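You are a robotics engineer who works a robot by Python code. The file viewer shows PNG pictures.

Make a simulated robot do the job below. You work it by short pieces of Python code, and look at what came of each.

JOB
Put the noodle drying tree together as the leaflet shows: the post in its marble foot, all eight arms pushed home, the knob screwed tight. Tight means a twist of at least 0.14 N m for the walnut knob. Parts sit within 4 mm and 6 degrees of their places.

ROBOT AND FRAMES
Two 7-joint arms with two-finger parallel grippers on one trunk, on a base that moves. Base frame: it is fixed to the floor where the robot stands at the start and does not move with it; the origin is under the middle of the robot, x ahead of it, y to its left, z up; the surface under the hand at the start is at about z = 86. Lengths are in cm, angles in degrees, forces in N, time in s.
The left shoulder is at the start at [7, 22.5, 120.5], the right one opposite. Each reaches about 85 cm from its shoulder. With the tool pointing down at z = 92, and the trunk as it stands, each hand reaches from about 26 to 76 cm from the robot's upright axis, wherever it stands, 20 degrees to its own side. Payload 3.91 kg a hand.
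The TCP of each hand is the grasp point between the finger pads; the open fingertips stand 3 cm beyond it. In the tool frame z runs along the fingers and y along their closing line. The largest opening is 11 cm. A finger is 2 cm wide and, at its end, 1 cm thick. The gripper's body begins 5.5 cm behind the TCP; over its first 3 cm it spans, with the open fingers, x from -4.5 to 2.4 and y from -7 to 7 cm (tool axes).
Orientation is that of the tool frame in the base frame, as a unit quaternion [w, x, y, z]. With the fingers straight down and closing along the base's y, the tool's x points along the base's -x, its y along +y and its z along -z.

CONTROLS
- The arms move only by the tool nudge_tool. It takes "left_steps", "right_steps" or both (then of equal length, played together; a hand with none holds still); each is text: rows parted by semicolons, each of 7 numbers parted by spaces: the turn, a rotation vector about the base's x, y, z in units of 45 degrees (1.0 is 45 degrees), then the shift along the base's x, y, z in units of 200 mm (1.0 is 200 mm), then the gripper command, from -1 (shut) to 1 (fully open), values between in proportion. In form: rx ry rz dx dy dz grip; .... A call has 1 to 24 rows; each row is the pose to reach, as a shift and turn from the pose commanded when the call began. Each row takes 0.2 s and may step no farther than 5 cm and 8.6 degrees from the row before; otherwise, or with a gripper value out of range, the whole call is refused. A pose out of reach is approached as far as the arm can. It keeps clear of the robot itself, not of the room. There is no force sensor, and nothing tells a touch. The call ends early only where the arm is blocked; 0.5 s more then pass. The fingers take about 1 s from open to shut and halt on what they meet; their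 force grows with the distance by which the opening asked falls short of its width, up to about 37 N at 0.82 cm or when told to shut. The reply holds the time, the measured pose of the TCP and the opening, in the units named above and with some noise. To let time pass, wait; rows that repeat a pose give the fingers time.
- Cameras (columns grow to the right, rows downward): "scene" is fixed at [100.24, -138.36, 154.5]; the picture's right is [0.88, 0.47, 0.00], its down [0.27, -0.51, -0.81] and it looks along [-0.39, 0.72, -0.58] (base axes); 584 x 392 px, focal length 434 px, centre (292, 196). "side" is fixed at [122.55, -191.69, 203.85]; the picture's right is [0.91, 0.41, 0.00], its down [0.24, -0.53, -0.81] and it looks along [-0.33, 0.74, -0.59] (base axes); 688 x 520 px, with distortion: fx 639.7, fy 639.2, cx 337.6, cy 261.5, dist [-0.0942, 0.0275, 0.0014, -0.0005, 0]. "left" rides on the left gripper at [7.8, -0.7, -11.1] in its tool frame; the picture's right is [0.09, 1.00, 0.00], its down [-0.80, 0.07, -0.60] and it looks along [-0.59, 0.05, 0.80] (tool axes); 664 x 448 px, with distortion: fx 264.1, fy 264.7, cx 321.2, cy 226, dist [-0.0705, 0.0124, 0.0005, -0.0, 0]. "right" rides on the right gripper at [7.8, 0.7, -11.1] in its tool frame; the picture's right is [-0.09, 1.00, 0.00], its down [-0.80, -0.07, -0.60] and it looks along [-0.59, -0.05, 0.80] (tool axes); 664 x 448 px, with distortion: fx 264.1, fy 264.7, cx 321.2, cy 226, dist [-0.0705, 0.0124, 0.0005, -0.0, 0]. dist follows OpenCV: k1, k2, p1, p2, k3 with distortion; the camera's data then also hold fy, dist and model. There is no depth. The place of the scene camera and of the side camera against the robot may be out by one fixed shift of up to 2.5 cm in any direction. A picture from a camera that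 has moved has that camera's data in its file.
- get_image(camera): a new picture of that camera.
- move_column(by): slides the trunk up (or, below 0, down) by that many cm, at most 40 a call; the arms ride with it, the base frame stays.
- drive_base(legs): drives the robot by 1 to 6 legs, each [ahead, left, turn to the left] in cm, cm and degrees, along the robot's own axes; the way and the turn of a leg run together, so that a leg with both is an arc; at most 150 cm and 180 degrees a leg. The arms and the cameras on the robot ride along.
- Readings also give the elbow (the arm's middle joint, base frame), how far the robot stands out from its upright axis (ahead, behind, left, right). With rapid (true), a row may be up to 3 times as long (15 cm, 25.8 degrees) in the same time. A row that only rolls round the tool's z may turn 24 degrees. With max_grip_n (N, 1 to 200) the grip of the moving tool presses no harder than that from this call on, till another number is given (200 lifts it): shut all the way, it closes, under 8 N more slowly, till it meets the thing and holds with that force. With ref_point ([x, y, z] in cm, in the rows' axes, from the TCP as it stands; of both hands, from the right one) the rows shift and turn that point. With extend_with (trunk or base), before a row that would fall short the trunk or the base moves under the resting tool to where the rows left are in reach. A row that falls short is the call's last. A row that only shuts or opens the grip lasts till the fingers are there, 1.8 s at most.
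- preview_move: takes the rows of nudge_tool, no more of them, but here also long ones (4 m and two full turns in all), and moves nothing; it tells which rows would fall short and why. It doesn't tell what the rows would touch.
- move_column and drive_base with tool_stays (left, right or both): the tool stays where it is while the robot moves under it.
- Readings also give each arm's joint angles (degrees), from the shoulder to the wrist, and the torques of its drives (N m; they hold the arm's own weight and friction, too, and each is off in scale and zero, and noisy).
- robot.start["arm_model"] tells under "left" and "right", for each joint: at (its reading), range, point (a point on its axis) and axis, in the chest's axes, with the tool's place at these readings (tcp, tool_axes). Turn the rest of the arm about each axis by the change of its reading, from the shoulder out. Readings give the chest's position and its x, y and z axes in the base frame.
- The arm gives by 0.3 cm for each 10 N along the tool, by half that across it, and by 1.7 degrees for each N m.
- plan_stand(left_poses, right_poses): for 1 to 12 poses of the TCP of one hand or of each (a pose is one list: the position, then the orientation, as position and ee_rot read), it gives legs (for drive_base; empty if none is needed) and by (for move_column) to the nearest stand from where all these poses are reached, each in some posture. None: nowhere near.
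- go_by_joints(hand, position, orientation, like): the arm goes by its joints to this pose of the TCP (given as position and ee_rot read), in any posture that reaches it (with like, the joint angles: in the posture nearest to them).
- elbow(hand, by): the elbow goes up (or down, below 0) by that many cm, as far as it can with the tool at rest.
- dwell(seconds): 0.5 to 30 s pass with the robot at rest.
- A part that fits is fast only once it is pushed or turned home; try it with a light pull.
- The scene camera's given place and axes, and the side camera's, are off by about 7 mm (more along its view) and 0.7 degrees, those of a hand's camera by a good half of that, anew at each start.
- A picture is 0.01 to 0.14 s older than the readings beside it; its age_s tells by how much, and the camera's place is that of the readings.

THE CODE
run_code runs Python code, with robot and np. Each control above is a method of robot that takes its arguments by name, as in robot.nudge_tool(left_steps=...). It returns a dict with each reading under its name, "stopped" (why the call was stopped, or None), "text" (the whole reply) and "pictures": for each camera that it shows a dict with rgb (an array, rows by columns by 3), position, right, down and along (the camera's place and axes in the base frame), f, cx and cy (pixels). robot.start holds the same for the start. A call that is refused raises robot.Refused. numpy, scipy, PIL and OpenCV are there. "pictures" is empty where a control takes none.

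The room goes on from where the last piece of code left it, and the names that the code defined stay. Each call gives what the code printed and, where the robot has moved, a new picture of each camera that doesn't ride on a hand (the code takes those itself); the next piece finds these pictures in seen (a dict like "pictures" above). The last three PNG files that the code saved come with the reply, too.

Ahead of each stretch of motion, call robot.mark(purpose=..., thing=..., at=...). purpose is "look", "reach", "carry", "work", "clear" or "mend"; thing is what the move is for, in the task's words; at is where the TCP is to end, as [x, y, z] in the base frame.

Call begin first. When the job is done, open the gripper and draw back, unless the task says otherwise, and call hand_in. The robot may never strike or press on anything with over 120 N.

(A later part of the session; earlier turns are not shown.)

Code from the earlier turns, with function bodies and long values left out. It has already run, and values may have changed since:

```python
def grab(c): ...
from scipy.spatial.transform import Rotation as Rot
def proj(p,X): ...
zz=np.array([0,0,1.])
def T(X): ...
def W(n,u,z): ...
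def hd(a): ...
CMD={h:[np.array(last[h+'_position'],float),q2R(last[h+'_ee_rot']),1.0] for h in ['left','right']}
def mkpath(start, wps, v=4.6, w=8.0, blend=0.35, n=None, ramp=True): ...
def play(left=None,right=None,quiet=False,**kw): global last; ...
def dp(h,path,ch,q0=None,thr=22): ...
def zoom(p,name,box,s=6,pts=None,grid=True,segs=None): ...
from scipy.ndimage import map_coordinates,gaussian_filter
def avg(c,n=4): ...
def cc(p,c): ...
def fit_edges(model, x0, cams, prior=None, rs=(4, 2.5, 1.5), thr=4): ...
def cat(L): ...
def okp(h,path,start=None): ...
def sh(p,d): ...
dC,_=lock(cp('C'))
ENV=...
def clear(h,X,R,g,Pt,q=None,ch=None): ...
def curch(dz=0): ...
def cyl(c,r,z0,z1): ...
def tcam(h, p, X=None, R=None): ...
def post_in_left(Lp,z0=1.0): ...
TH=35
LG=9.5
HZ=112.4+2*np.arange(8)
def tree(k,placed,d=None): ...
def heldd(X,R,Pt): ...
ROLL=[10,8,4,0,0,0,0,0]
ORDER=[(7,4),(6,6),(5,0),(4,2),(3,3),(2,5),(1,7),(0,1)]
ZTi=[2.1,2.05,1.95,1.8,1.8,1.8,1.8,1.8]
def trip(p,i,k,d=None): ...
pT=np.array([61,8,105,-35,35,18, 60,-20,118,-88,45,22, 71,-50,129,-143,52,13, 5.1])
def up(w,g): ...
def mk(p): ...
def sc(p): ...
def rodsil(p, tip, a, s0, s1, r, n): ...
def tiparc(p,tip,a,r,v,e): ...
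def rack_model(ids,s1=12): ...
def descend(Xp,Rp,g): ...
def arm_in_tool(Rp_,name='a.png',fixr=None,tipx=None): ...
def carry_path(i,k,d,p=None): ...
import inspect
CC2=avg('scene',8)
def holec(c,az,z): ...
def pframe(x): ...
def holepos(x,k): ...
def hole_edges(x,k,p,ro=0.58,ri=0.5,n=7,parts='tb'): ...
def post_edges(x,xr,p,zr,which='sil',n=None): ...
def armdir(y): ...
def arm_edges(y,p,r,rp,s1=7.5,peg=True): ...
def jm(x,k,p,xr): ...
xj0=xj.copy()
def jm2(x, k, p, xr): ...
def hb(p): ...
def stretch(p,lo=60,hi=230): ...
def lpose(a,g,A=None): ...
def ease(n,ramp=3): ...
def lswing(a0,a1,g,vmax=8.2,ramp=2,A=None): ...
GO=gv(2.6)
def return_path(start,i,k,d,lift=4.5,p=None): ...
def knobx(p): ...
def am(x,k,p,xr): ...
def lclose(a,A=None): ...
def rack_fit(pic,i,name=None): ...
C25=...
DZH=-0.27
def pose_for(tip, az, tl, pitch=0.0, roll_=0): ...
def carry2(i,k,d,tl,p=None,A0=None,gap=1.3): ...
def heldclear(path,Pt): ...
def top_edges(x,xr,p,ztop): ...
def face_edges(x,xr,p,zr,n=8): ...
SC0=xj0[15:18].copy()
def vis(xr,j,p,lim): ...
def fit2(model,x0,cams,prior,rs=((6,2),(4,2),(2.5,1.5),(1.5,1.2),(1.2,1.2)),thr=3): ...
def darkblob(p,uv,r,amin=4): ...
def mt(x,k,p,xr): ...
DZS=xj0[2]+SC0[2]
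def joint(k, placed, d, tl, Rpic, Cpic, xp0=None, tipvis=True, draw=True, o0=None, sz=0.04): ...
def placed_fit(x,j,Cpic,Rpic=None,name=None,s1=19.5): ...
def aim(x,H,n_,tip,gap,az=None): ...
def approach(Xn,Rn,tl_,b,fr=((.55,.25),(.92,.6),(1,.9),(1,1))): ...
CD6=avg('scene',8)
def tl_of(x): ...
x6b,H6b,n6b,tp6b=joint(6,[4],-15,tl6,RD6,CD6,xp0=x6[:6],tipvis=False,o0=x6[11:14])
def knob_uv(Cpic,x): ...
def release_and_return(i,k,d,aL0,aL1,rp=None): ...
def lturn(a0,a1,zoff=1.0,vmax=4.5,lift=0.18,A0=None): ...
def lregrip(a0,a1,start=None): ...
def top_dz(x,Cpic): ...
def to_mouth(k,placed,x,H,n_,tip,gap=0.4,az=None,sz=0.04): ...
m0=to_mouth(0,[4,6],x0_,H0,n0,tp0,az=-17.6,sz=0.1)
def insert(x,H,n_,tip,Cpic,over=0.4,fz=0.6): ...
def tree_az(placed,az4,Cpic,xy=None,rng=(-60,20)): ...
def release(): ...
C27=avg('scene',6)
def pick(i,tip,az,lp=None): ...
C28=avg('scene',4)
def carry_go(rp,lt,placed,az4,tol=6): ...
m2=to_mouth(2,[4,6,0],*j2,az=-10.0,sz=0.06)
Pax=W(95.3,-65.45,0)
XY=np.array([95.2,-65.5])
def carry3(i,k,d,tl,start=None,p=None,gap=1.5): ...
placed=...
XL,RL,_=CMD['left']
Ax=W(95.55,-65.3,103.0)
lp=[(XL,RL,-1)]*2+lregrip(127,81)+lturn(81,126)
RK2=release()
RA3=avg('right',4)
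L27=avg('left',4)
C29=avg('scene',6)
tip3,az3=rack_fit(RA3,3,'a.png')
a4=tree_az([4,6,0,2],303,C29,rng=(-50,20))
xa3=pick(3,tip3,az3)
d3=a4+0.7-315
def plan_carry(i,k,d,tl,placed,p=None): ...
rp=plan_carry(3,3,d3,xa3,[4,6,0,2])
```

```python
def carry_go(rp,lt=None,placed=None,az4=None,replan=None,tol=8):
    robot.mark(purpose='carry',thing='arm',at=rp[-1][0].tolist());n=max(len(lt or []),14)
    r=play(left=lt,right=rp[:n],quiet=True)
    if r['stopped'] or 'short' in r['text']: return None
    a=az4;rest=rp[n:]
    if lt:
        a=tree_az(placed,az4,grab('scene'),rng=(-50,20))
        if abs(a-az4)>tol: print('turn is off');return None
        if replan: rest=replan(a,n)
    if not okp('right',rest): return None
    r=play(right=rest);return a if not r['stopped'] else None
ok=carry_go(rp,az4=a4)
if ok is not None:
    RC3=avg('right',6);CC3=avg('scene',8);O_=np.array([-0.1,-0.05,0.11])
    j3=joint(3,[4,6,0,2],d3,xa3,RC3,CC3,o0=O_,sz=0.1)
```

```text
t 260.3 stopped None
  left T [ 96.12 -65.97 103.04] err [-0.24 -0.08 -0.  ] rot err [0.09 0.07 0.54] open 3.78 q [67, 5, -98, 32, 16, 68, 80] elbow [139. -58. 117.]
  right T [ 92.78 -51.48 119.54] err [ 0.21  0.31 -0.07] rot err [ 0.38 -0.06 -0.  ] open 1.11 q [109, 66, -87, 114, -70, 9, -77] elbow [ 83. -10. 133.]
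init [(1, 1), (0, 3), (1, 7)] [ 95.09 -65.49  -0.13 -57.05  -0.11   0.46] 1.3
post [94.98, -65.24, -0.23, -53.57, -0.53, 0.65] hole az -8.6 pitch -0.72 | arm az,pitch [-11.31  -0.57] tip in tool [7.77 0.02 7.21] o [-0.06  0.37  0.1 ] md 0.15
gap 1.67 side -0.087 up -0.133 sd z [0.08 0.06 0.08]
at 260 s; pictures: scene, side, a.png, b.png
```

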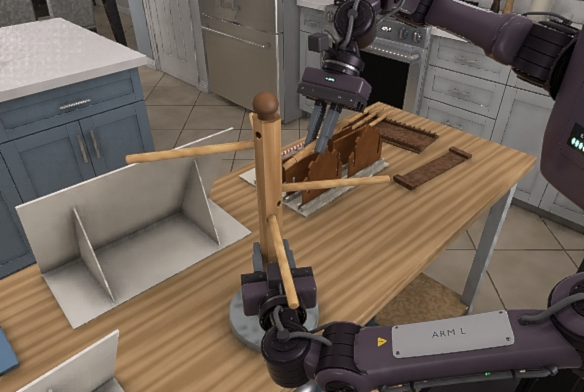

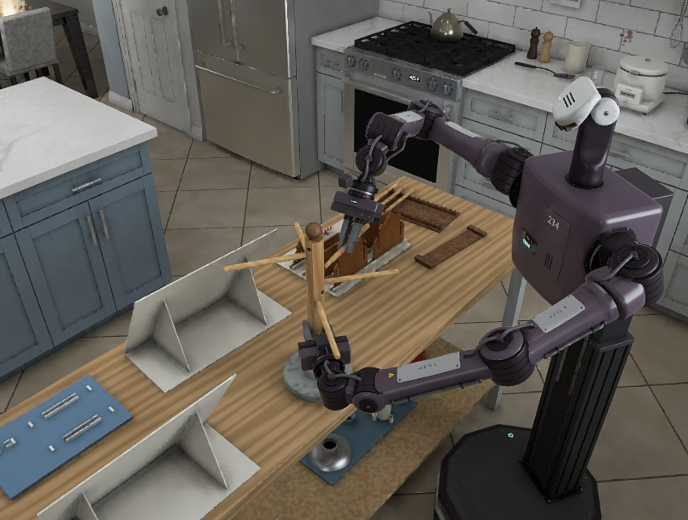

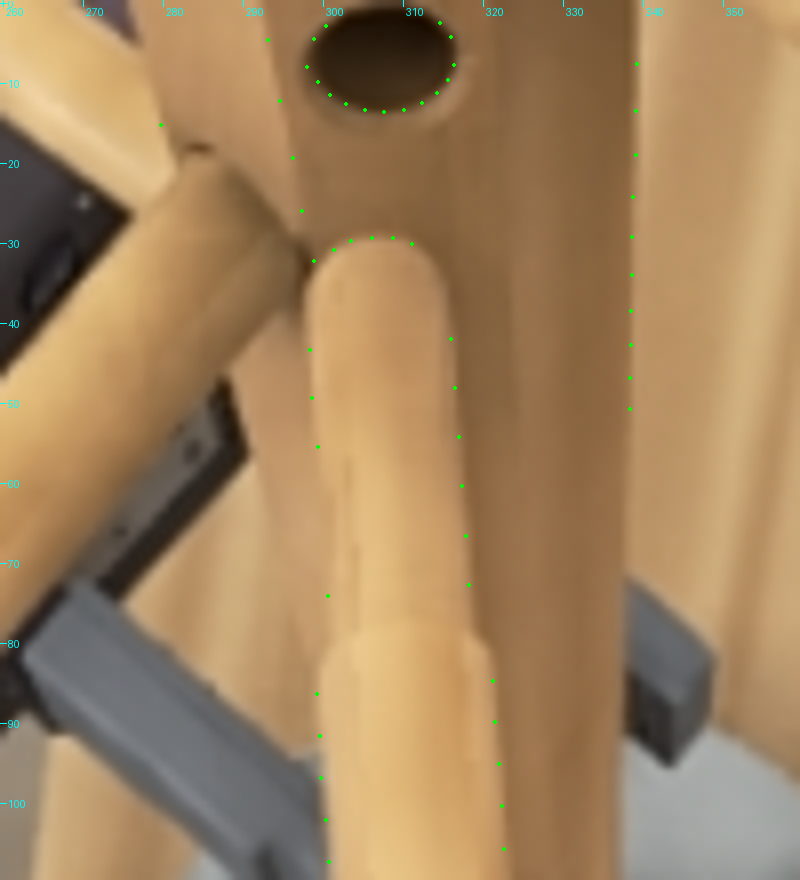

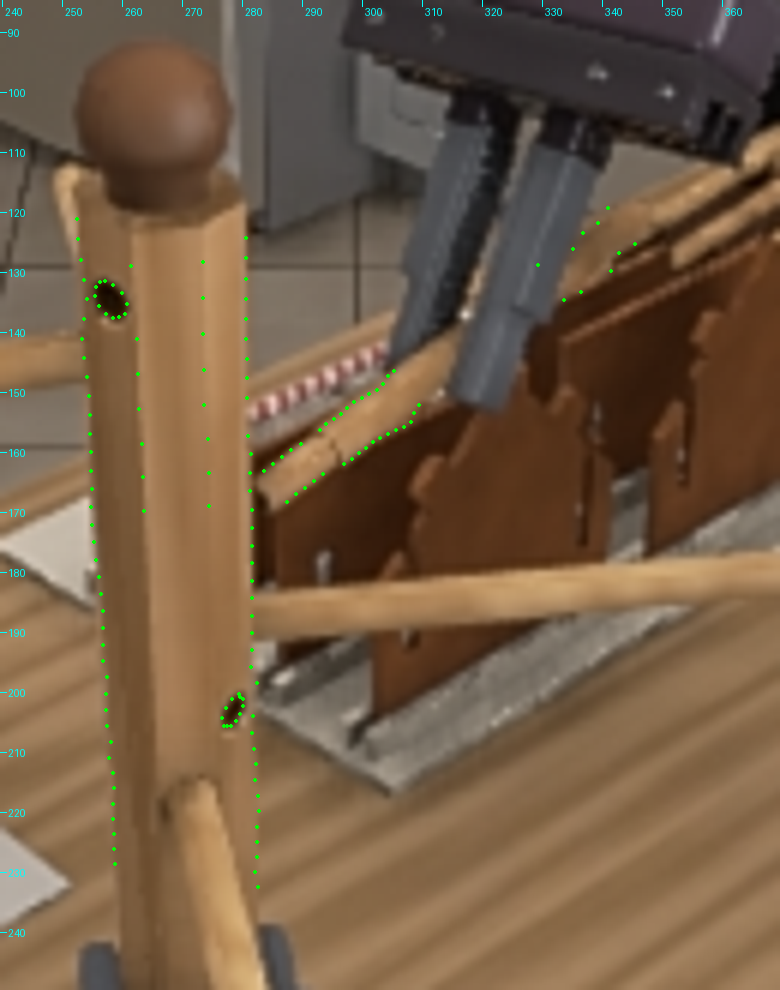

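```python
ys=[placed_fit(j3[0],j,CC3,RC3 if j==2 else None)[0]+45*(j-3) for j in (0,2,6)];print(np.round(ys,1))
azm=0.5*(j3[0][3]+45)+0.5*(np.median(ys)+0.7);print(azm)
m3=to_mouth(3,[4,6,0,2],*j3,az=azm,sz=0.06)
```

```text
arm 0 az,pitch [123.31  -0.02] post says [126.43  -0.09] [0.08 0.32] 0.2
arm 2 az,pitch [35.45 -0.44] post says [36.43 -1.1 ] [0.05 0.07] 0.34
arm 6 az,pitch [-146.52   -0.76] post says [-143.57   -0.7 ] [0.6  0.32] 0.54
[-11.7  -9.6 -11.5]
-9.695325562455823
post [94.94, -65.22, -0.2, -54.51, -0.48, 0.48] hole az -9.5 pitch -0.55 | arm az,pitch [-9.74  0.13] tip in tool [7.77 0.01 7.25] o [-0.06  0.17  0.07] md 0.14
gap 0.15 side -0.038 up 0.103 sd z [0.06 0.05 0.08]
at 261 s; pictures: scene, side, a.png, b.png
```

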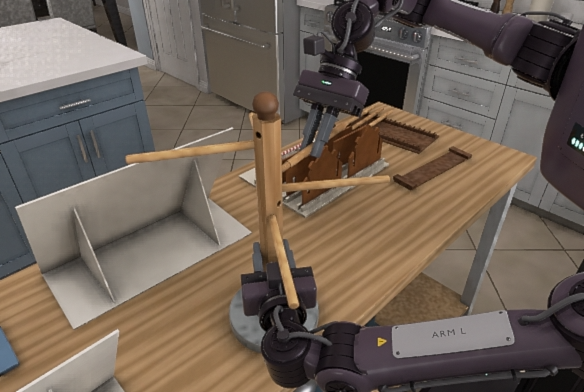

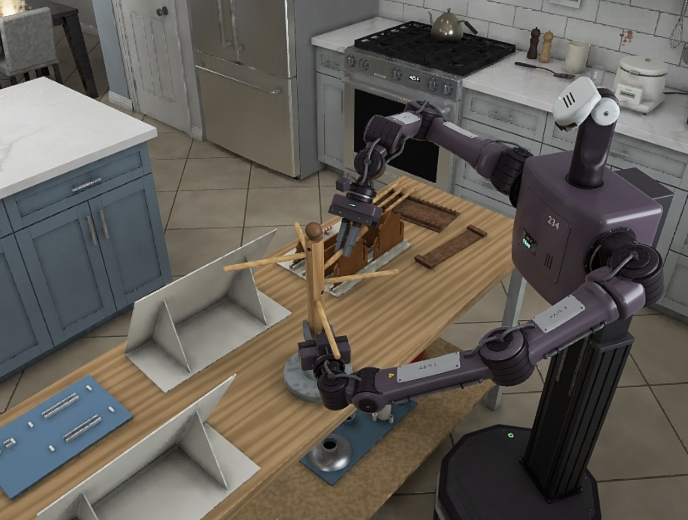

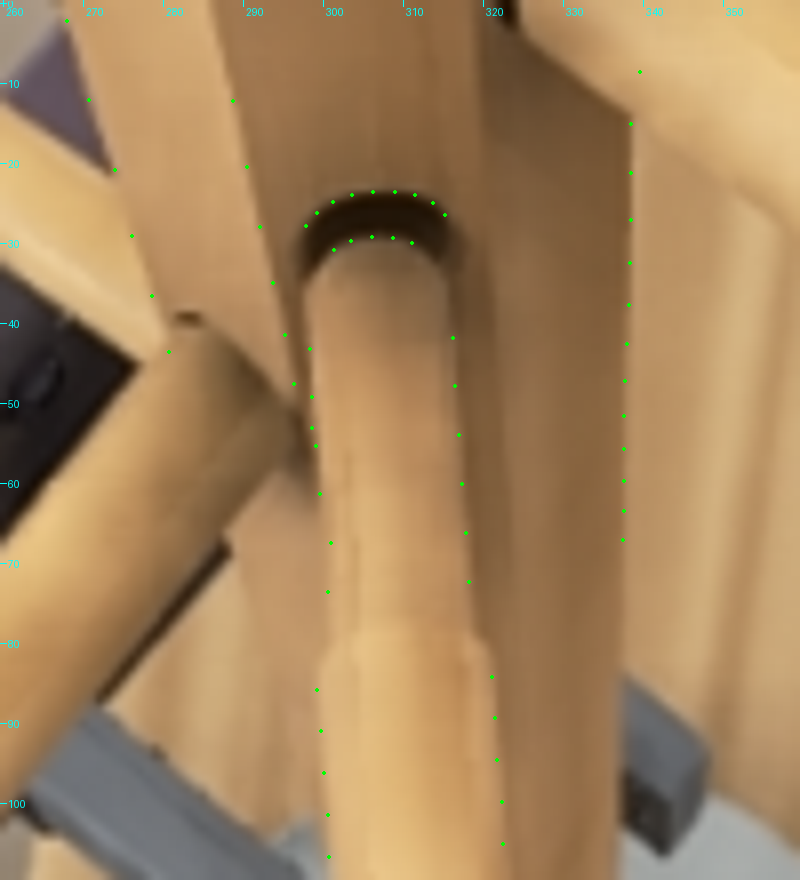

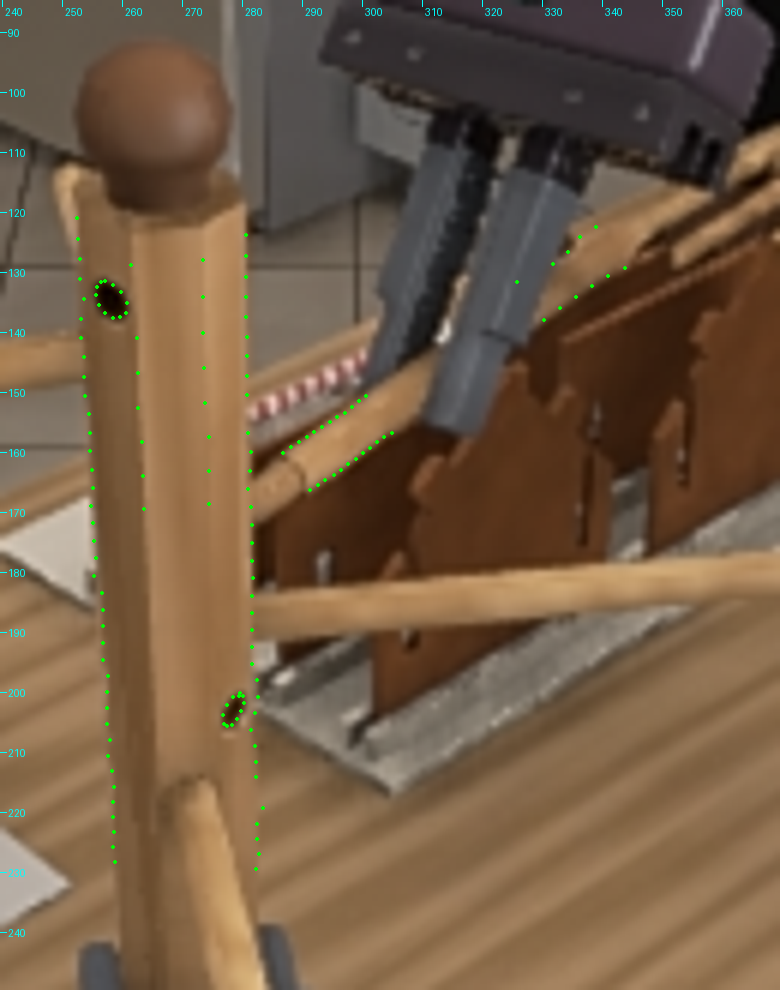

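```python
res=insert(*m3,over=0.42,fz=0.55)
if res: zoom(res[0],'b.png',(240,0,400,140),7)
```

```text
entry: knob moved [-0.07 -0.01] force [-2.5  2.2  0.2] dark 0
home: knob moved [-0.42  0.04] force [-2.6 -7.2  1.4] None
at 264 s; pictures: scene, side, a.png, b.png
```

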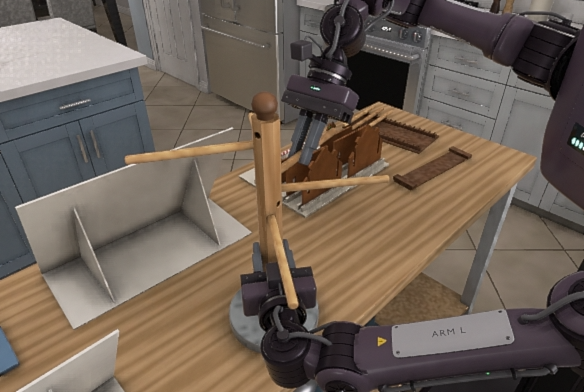

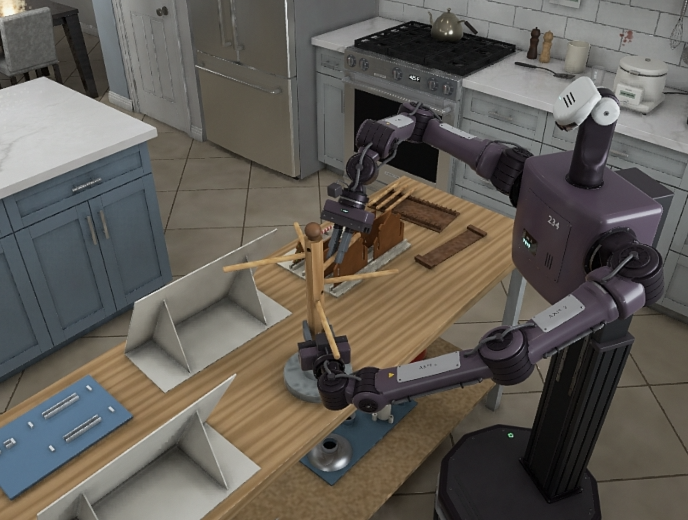

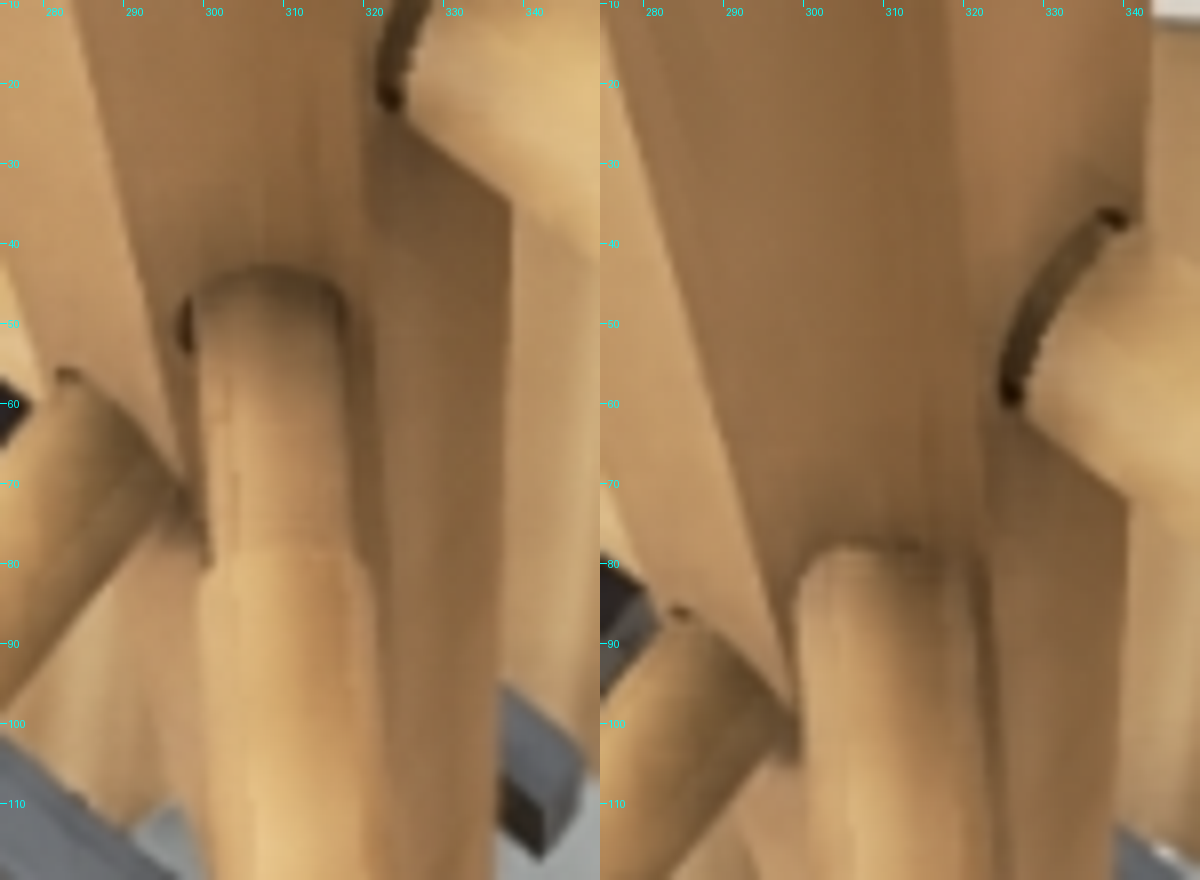

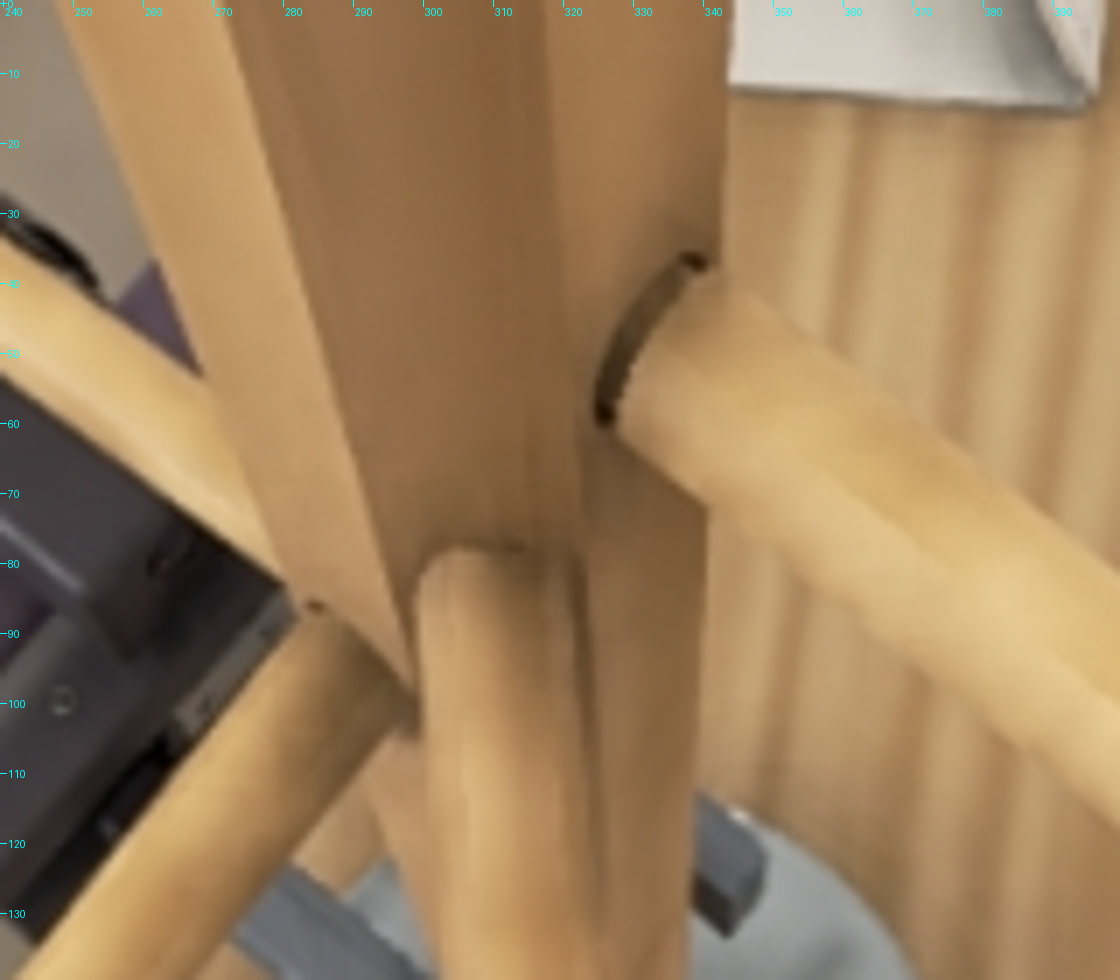

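```python
Rhome3=res[0]
def gap_right(pic,x,j,X=None,R=None,name=None):
    # gap at the shoulder of placed arm j, from the brightness profile along its top line in the right camera
    X0,R0_,_=CMD['right'];p=tcam('right',pic,X0 if X is None else X,R0_ if R is None else R);H,n_,ax=holepos(x,j);H=H-W(*x[11:14])
    v=p['position']-H;v=v-(v@n_)*n_;v/=np.linalg.norm(v);e=np.cross(n_,v);s=np.arange(-0.8,1.2,0.025);im=np.asarray(pic['rgb'],float).mean(2);pr=0
    for t in np.radians([-25,-12,0,12,25]):
        uv=proj(p,H+0.59*(np.cos(t)*v+np.sin(t)*e)+np.outer(s,n_));pr=pr+map_coordinates(im,[uv[:,1],uv[:,0]],order=3)/5
    g=np.gradient(pr);i0=g.argmin();i1=i0+g[i0:i0+24].argmax();return round(s[i1]-s[i0],3),round(s[i0],2),int(pr[i0:i1+1].min()),int(pr[max(0,i0-5)]),int(pr[min(len(s)-1,i1+5)])
print(gap_right(Rhome3,m3[0],4),gap_right(Rhome3,m3[0],2),gap_right(Rhome3,m3[0],3))
def reach_scene(Cpic,j,az4,xy=None):
    pC=sh(cc(Cpic,'scene'),dC);x0=np.r_[XY if xy is None else xy,DZS,az4,0,0]
    def m1(x,k,p,xr): return cat(post_edges(x,xr,p,(110,127.5),'sil'))
    x,_,_,_=fit_edges(m1,x0,[pC],prior=np.r_[.3,.3,.01,.1,.7,.7],rs=(4,2,1.2),thr=3)
    H,n_,ax=holepos(x,j)
    def m(y,k,p,xr):
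        a=-(np.cos(np.radians(y[1]))*hd(y[0])+np.sin(np.radians(y[1]))*zz);tip=H+2.8*a+y[3]*zz;l,v,e=rodsil(p,tip,a,4,19.5,0.616,20);E_=tip-(y[2]+2.8)*a
        return cat(l+[tiparc(p,E_,-a,0.5,v,e)]*3)
    y,sd,E,md=fit_edges(m,np.r_[az4-45*(j-4),-1,17.4,0],[pC],prior=np.r_[1,2,.5,.2],rs=(4,2.5,1.5),thr=3);return y.round(2).tolist(),x[:2].round(2).tolist(),int(E[0][2][-5:].sum())
for nm_,Cp,az4,js,xy in (('t177',C25,23,[4],[95.8,-65.3]),('t227',C27,208.5,[4,0],[95.3,-65.6]),('t233',C28,208,[4,0],[95.4,-65.5]),('t251',C29,304.5,[6,2],[94.95,-65.25]),('t260',CC3,304.5,[6,2],[94.95,-65.25])):
    for j in js: print(nm_,j,reach_scene(Cp,j,az4,np.array(xy)))
```

```text
(np.float64(0.225), np.float64(-0.27), 46, 95, 130) (np.float64(0.25), np.float64(-0.2), 71, 122, 84) (np.float64(0.125), np.float64(-0.5), 78, 87, 99)
t177 4 ([22.71, 0.01, 17.02, 0.24], [95.78, -65.41], 5)
t227 4 ([208.41, -1.44, 17.79, -0.09], [95.2, -65.51], 5)
t227 0 ([388.74, -1.52, 17.6, -0.31], [95.2, -65.51], 5)
t233 4 ([207.9, -1.01, 17.72, -0.11], [95.19, -65.35], 5)
t233 0 ([388.17, -2.35, 17.65, -0.18], [95.19, -65.35], 5)
t251 6 ([214.69, -2.43, 17.99, -0.01], [94.78, -65.1], 5)
t251 2 ([394.78, -0.95, 17.57, -0.31], [94.78, -65.1], 5)
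t260 6 ([214.73, -3.07, 17.16, -0.1], [94.65, -64.96], 3)
t260 2 ([394.61, -1.1, 17.65, -0.44], [94.65, -64.96], 5)
at 264 s; pictures: none, as the robot has not moved
```

```python
Pax=W(95.15,-65.4,0);XY=np.array([95.0,-65.3]);NP=len(cyl(Pax,2.0,90,132))
def plan_return(i,k,d,placed,lift=6.5,up=1.5,p=None):
    X,R,g=CMD['right'];A=trip(pT if p is None else p,i,k,d);Xp,Rp,_=A[0];X0=X-0.7*R[:,2]
    wps=[(X-lift*R[:,2]+up*zz,R,GO)]+[(a[0],a[1],GO) for a in (A[4],A[3],A[2])]+[(Xp+9*zz,Rp,GO)]
    rp=[(X0,R,GO)]+[(a,b,GO) for a,b,_ in mkpath([X0,R,GO],wps,v=4.6,w=8,blend=0.6)]
    ar=tree(k,placed,d)[NP:];own=tree(k,[k],d)[NP:]
    print(len(rp),'others',[round(float(clear('right',a,b,g_,ar)[0]),1) for a,b,g_ in rp[:13]],'own',[round(float(clear('right',a,b,g_,own)[0]),1) for a,b,g_ in rp[:6]],'post',round(float(min(clear('right',a,b,g_,tree(k,[],d))[0] for a,b,g_ in rp)),1))
    print({n_:round(float(min(clear('right',X,R,g,e_)[0] for X,R,g in rp)),1) for n_,e_ in ENV.items()},okp('right',rp));return rp
rp=plan_return(2,3,-9.8,[4,6,0,2])
XL,RL,_=CMD['left'];lp=[(XL,RL,-1)]*2+lregrip(126,81)+lturn(81,126);print(len(lp),okp('left',lp))
```

```text
29 others [3.3, 3.3, 4.4, 5.6, 4.9, 4.0, 3.5, 3.8, 4.8, 7.2, 9.5, 12.8, 15.5] own [1.2, 1.2, 2.2, 4.3, 5.2, 7.5] post 4.9
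{'leaf1': 11.6, 'leaf2': 35.9, 'ginger': 11.4, 'table': 9.9} True
31 True
at 264 s; pictures: scene, side
```

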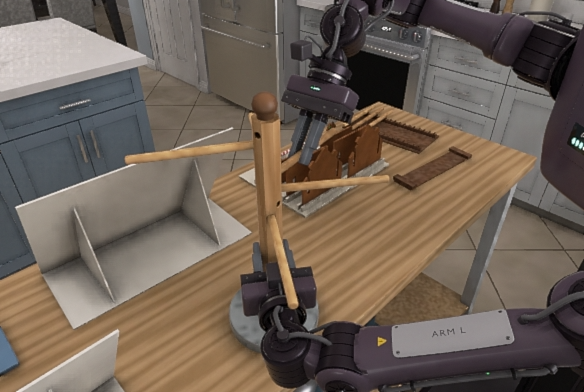

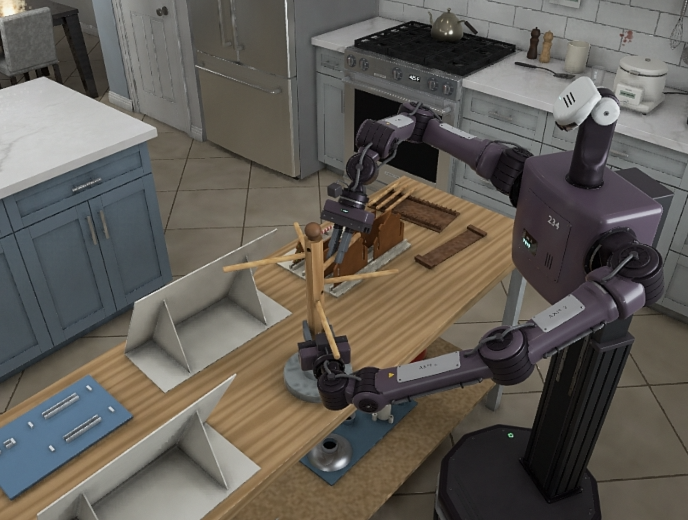

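```python
RK3=release()
robot.mark(purpose='reach',thing='arm',at=rp[-1][0].tolist())
r=play(left=lp,right=rp)
RA2=avg('right',4);L28=avg('left',4);C30=avg('scene',6)
print(post_in_left(L28)[:2]);tip2,az2=rack_fit(RA2,2,'a.png');zoom(RK3,'b.png',(270,10,360,120),7);a4=tree_az([4,6,0,2,3],349,C30,rng=(-50,20))
```

```text
t 273.8 stopped None
  left T [ 96.15 -66.07 103.13] err [-0.21 -0.19  0.08] rot err [ 0.04 -0.25  0.54] open 3.8 q [66, 4, -98, 30, 15, 69, 79] elbow [139. -57. 117.]
  right T [59.61 14.72 99.  ] err [-0.1   0.17 -0.16] rot err [-0.31  0.08  0.04] open 2.6 q [89, 105, -105, 60, -79, -27, 12] elbow [ 90.   8. 129.]
(array([-0.01,  1.2 ,  0.  ]), 0.10100527202054178)
az -6.11 dtip [0.04 0.05 0.02 0.05] md 0.09
tree az4 347.5 score 43.3 next 26.6
at 274 s; pictures: scene, side, a.png, b.png
```

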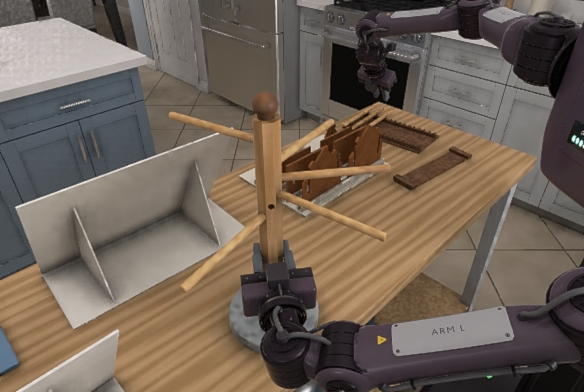

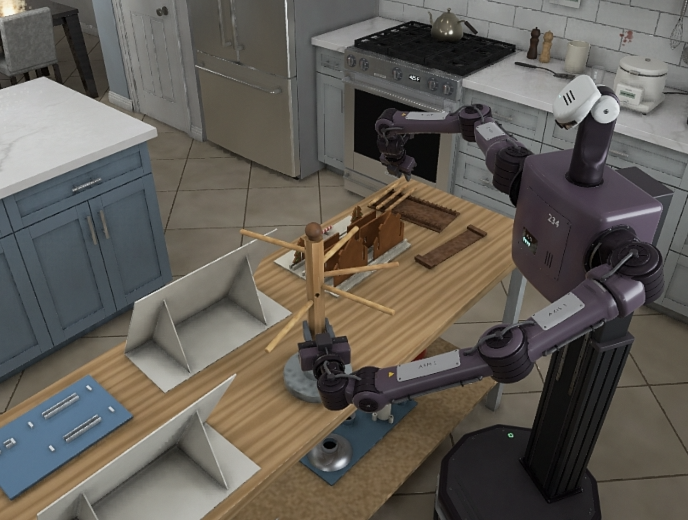

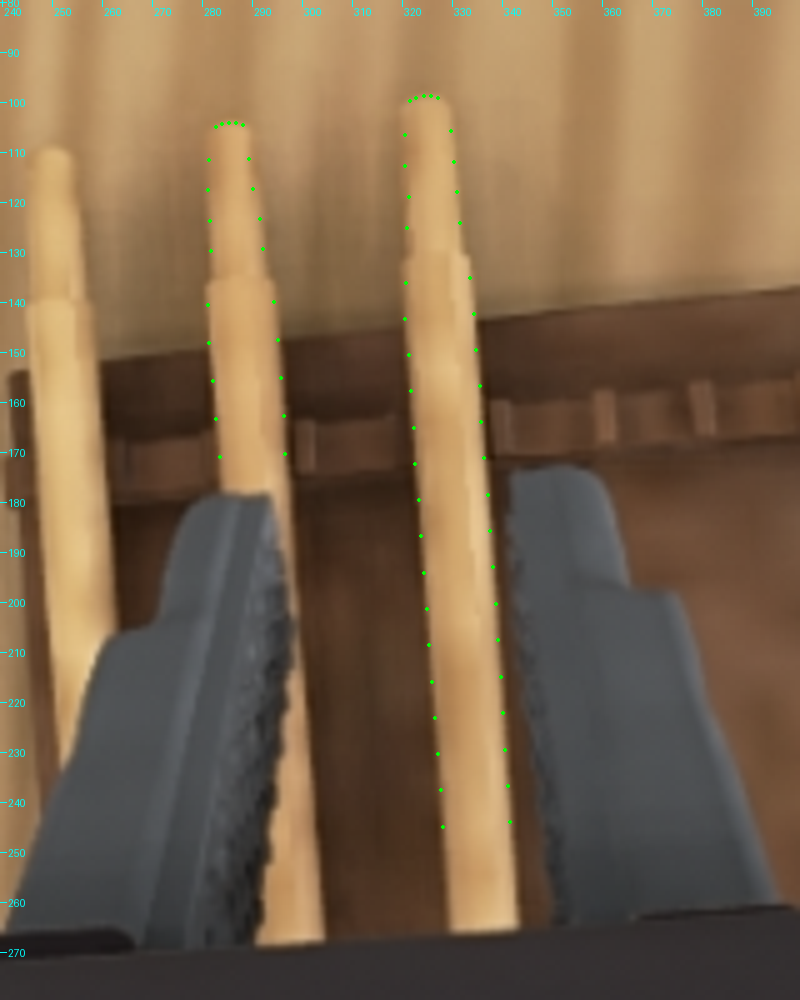

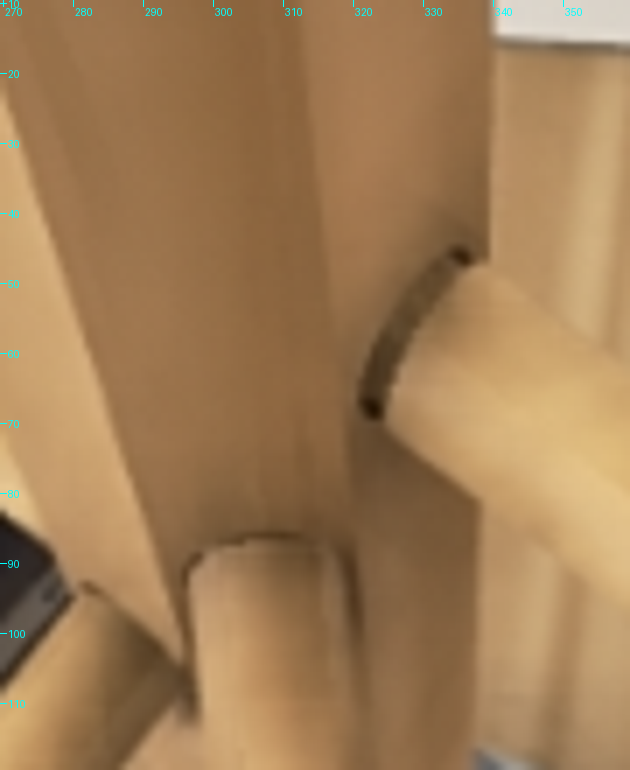

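```python
xa2=pick(2,tip2,az2,lregrip(126,79.5))
L29=avg('left',3);print(post_in_left(L29)[:2]);C31=avg('scene',4);a4=tree_az([4,6,0,2,3],349,C31,rng=(-20,20))
placed=[4,6,0,2,3]
rp=plan_carry(2,5,-11.5,xa2,placed);lt=lturn(79.5,126);print(len(lt),okp('left',lt))
```

```text
t 278.8 stopped None
  left T [ 96.43 -65.07 103.16] err [-0.1   0.05  0.16] rot err [-0.02 -0.26  0.31] open 3.79 q [63, 24, -101, 80, 27, -4, 70] elbow [149. -60. 116.]
  right T [59.71 14.67 89.9 ] err [-0.02  0.07 -0.25] rot err [-0.25 -0.22  0.03] open 1.07 q [82, 94, -126, 54, -62, -9, 23] elbow [ 87.   4. 128.]
arm in tool [7.693, 0.054, 7.399, 35.032, 0.229, 0.623, 0.475] 0.11
(array([-0.01,  1.31,  0.  ]), 0.11057418528488411)
tree az4 347.5 score 43.9 next 26.7
29 held [18.1, 14.3, 10.8, 8.0, 5.7, 3.9, 3.8, 3.4, 2.9, 2.5, 2.2, 2.1] post [8.2, 3.9, 2.0, 1.1, 0.9] hand [14.8, 12.4, 9.4, 6.7, 3.9, 3.9, 4.5, 6.0, 7.8, 8.0, 6.7, 6.6]
{'leaf1': (15.4, 14.5), 'leaf2': (32.7, 40.9), 'ginger': (7.2, 11.1), 'table': (13.7, 7.9)} True
13 True
at 279 s; pictures: scene, side, a.png
```

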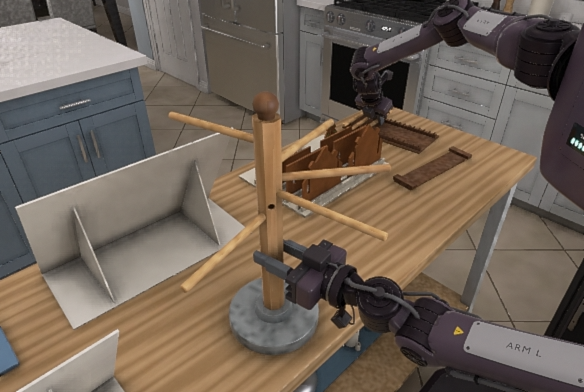

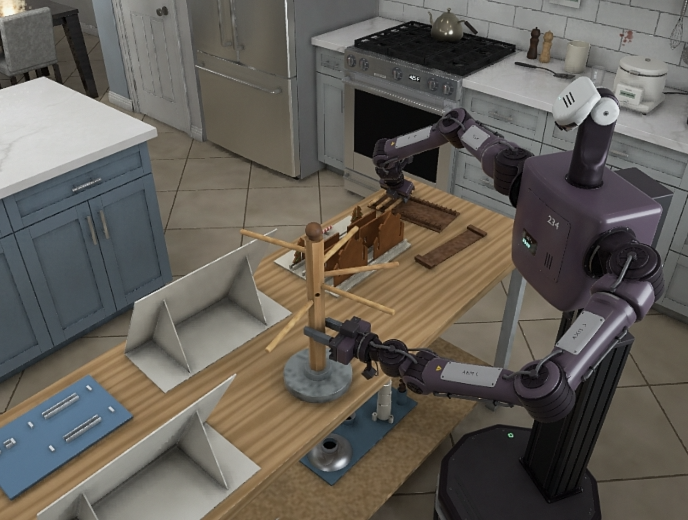

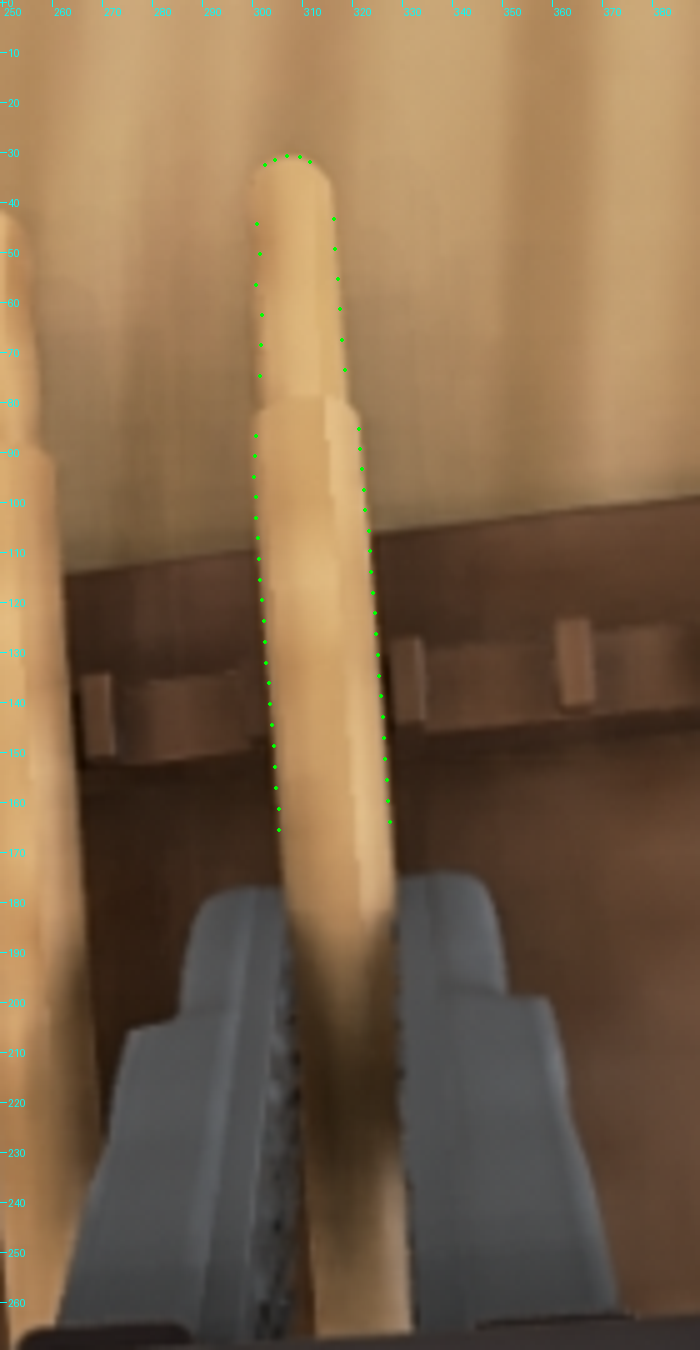

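```python
Ax=Ax-0.3*hd(79.5);lt=lturn(79.5,126,zoff=1.3);print(T(Ax))
def mk_replan(i,k,tl,start):
    def f(a,n):
        d=a+1.0-45*(k-4);d=(d+180)%360-180;f.d=d
        new,_=carry3(i,k,d,tl,start=start);X,R,_=CMD['right'];j=int(np.argmin([np.linalg.norm(q[0]-X) for q in new]))
        rest=new[j+1:];st=np.linalg.norm(rest[0][0]-X);ro=np.degrees(Rot.from_matrix(rest[0][1]@R.T).magnitude())
        if st>4.9 or ro>8.5: rest=new[j:]
        return rest
    return f
rpl=mk_replan(2,5,xa2,[CMD['right'][0],CMD['right'][1],-1])
a4=carry_go(rp,lt,placed,392.5,rpl)
if a4 is not None:
    RC5=avg('right',6);CC5=avg('scene',8);O_=np.array([-0.08,0.05,0.1])
    j5=joint(5,placed,rpl.d,xa2,RC5,CC5,o0=O_,sz=0.1)
```

```text
[ 95.26 -65.35 103.  ]
tree az4 394.0 score 37.5 next 25.0
t 285.5 stopped None
  left T [ 96.14 -66.21 103.22] err [-0.17 -0.1   0.17] rot err [ 0.08 -0.01  0.51] open 3.77 q [67, 4, -99, 29, 18, 69, 82] elbow [139. -57. 116.]
  right T [ 92.73 -51.65 123.61] err [-0.06  0.01 -0.17] rot err [-0.03  0.12  0.02] open 1.07 q [126, 64, -100, 112, -69, 15, -72] elbow [ 84.  -9. 137.]
init [(1, 1), (0, 5)] [ 94.95 -65.57  -0.16  35.32  -0.01   0.22] 0.4
post [94.92, -65.52, -0.28, 35.92, -0.76, 0.64] hole az -9.1 pitch -0.75 | arm az,pitch [-9.92 -0.21] tip in tool [7.68 0.03 7.29] o [-0.12  0.15  0.12] md 0.15
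gap 1.79 side -0.148 up -0.254 sd z [0.09 0.06 0.08]
at 285 s; pictures: scene, side, a.png, b.png
```

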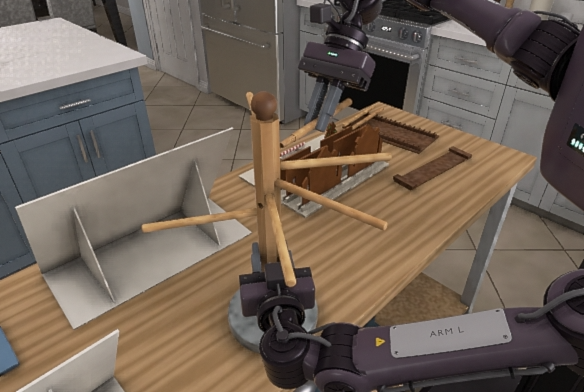

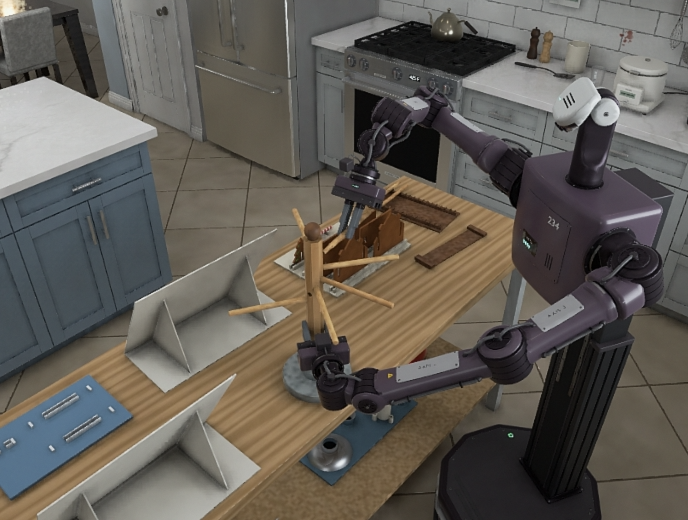

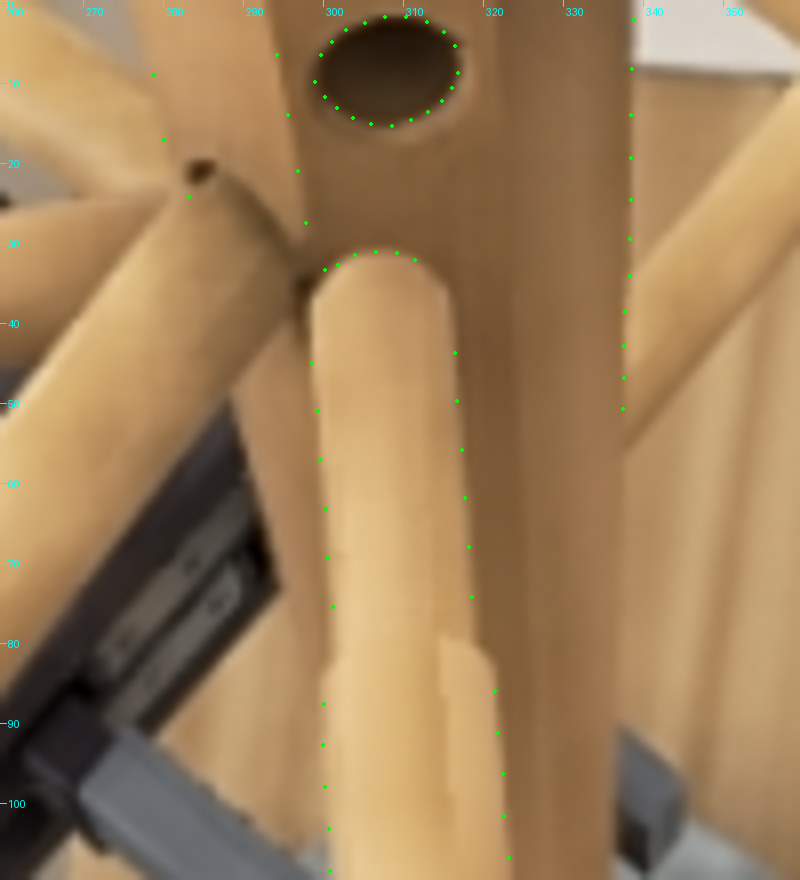

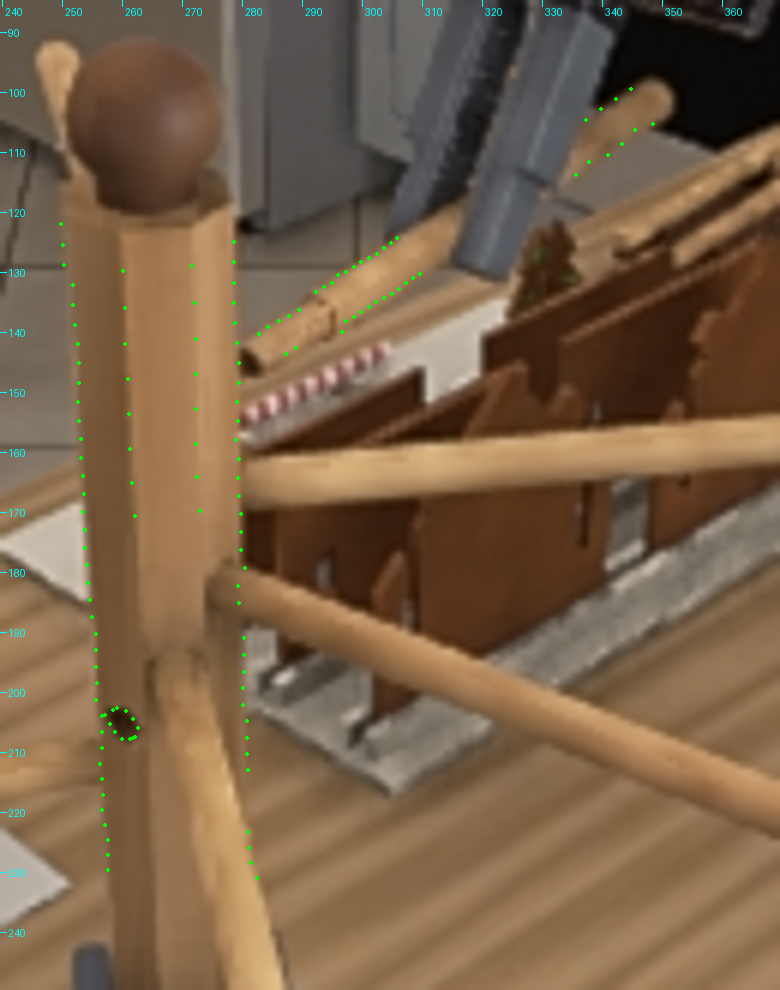

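```python
def knob_edges(x,p,zc,r,n=15):
    c,ax,f=pframe(x);C_=c+(zc-120)*ax;v=p['position']-C_;Dd=np.linalg.norm(v);v/=Dd;e=np.cross(ax,v);e/=np.linalg.norm(e);w=np.cross(v,e);t=np.radians(np.linspace(-105,105,n));s=r/Dd
    return [(C_+r*s*v+r*np.sqrt(1-s*s)*(np.outer(np.cos(t),w)+np.outer(np.sin(t),e)),-np.outer(np.sin(t),w)+np.outer(np.cos(t),e))]
xs0_=xj0[:6].copy();xs0_[:3]+=SC0
for x_,Cp in ((xs0_,CC2),(x6b[:6],CD6),(m0[0][:6],m0[4]),(m2[0][:6],m2[4]),(m3[0][:6],m3[4]),(j5[0][:6],CC5)):
    y,sd,E,md=fit_edges(lambda y,k,p,xr:cat(knob_edges(x_,p,y[0],y[1])),[130.3,1.85],[sh(cc(Cp,'scene'),dC)],rs=(3,2,1.2),thr=3);print(y.round(3),round(md,2),x_.round(2))
```

```text
[130.16   1.83] 0.24 [ 95.76 -65.28  -0.15  -1.25  -0.03   0.86]
[130.41   1.74] 0.23 [ 95.53 -65.65  -0.14  75.22  -0.02  -0.07]
[130.35   1.74] 0.12 [  95.46  -65.66   -0.08 -197.29   -0.29    0.23]
[130.29   1.77] 0.18 [ 95.04 -65.42  -0.18 -99.42  -0.16   0.2 ]
[130.18   1.78] 0.29 [ 94.94 -65.22  -0.2  -54.51  -0.48   0.48]
[130.37   1.79] 0.25 [ 94.92 -65.52  -0.28  35.92  -0.76   0.64]
at 285 s; pictures: none, as the robot has not moved
```

```python
src=inspect.getsource(joint).replace("L=post_edges(P_,Pr,p,(108,127.5),'sil')+face_edges(P_,Pr,p,(121,127.5))","L=post_edges(P_,Pr,p,(108,127.5),'sil')+face_edges(P_,Pr,p,(121,127.5))+knob_edges(P_,p,130.29,1.77,9)")
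joint_src=src;exec(src)
j5=joint(5,placed,rpl.d,xa2,RC5,CC5,o0=O_,sz=0.05,draw=False)
ys=[(placed_fit(j5[0],j,CC5,RC5 if j==4 else None)[0]+45*(j-5)+180)%360-180 for j in (2,3,4)];print(np.round(ys,1))
```

```text
init [(1, 1), (0, 5)] [ 94.95 -65.57  -0.16  35.32  -0.01   0.22] 0.4
post [94.98, -65.58, -0.18, 35.98, -0.93, 0.78] hole az -9.0 pitch -0.92 | arm az,pitch [-9.92 -0.2 ] tip in tool [7.68 0.03 7.29] o [-0.05  0.06  0.16] md 0.16
gap 1.75 side -0.15 up -0.206 sd z [0.05 0.06 0.08]
arm 2 az,pitch [123.63   0.31] post says [125.98   0.31] [0.07 0.3 ] 0.16
arm 3 az,pitch [80.   -0.07] post says [80.98 -0.11] [0.37 0.31] 0.12
arm 4 az,pitch [35.07  0.12] post says [35.98 -0.99] [0.05 0.05] 0.22
[-11.4 -10.   -9.9]
at 285 s; pictures: none, as the robot has not moved
```

```python
x_,H_,n_5,t_=j5;n_5=n_5*[1,1,0.5];n_5/=np.linalg.norm(n_5)
m5=to_mouth(5,placed,x_,H_+0.04*zz+0.04*n_5,n_5,t_,az=-9.6,sz=0.05,gap=0.45)
```

```text
post [95.03, -65.62, -0.15, 35.65, -0.82, 0.65] hole az -9.4 pitch -0.78 | arm az,pitch [-9.62  0.37] tip in tool [7.69 0.03 7.35] o [-0.03  0.09  0.07] md 0.15
gap 0.53 side 0.009 up 0.119 sd z [0.04 0.06 0.08]
at 286 s; pictures: scene, side, a.png, b.png
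```

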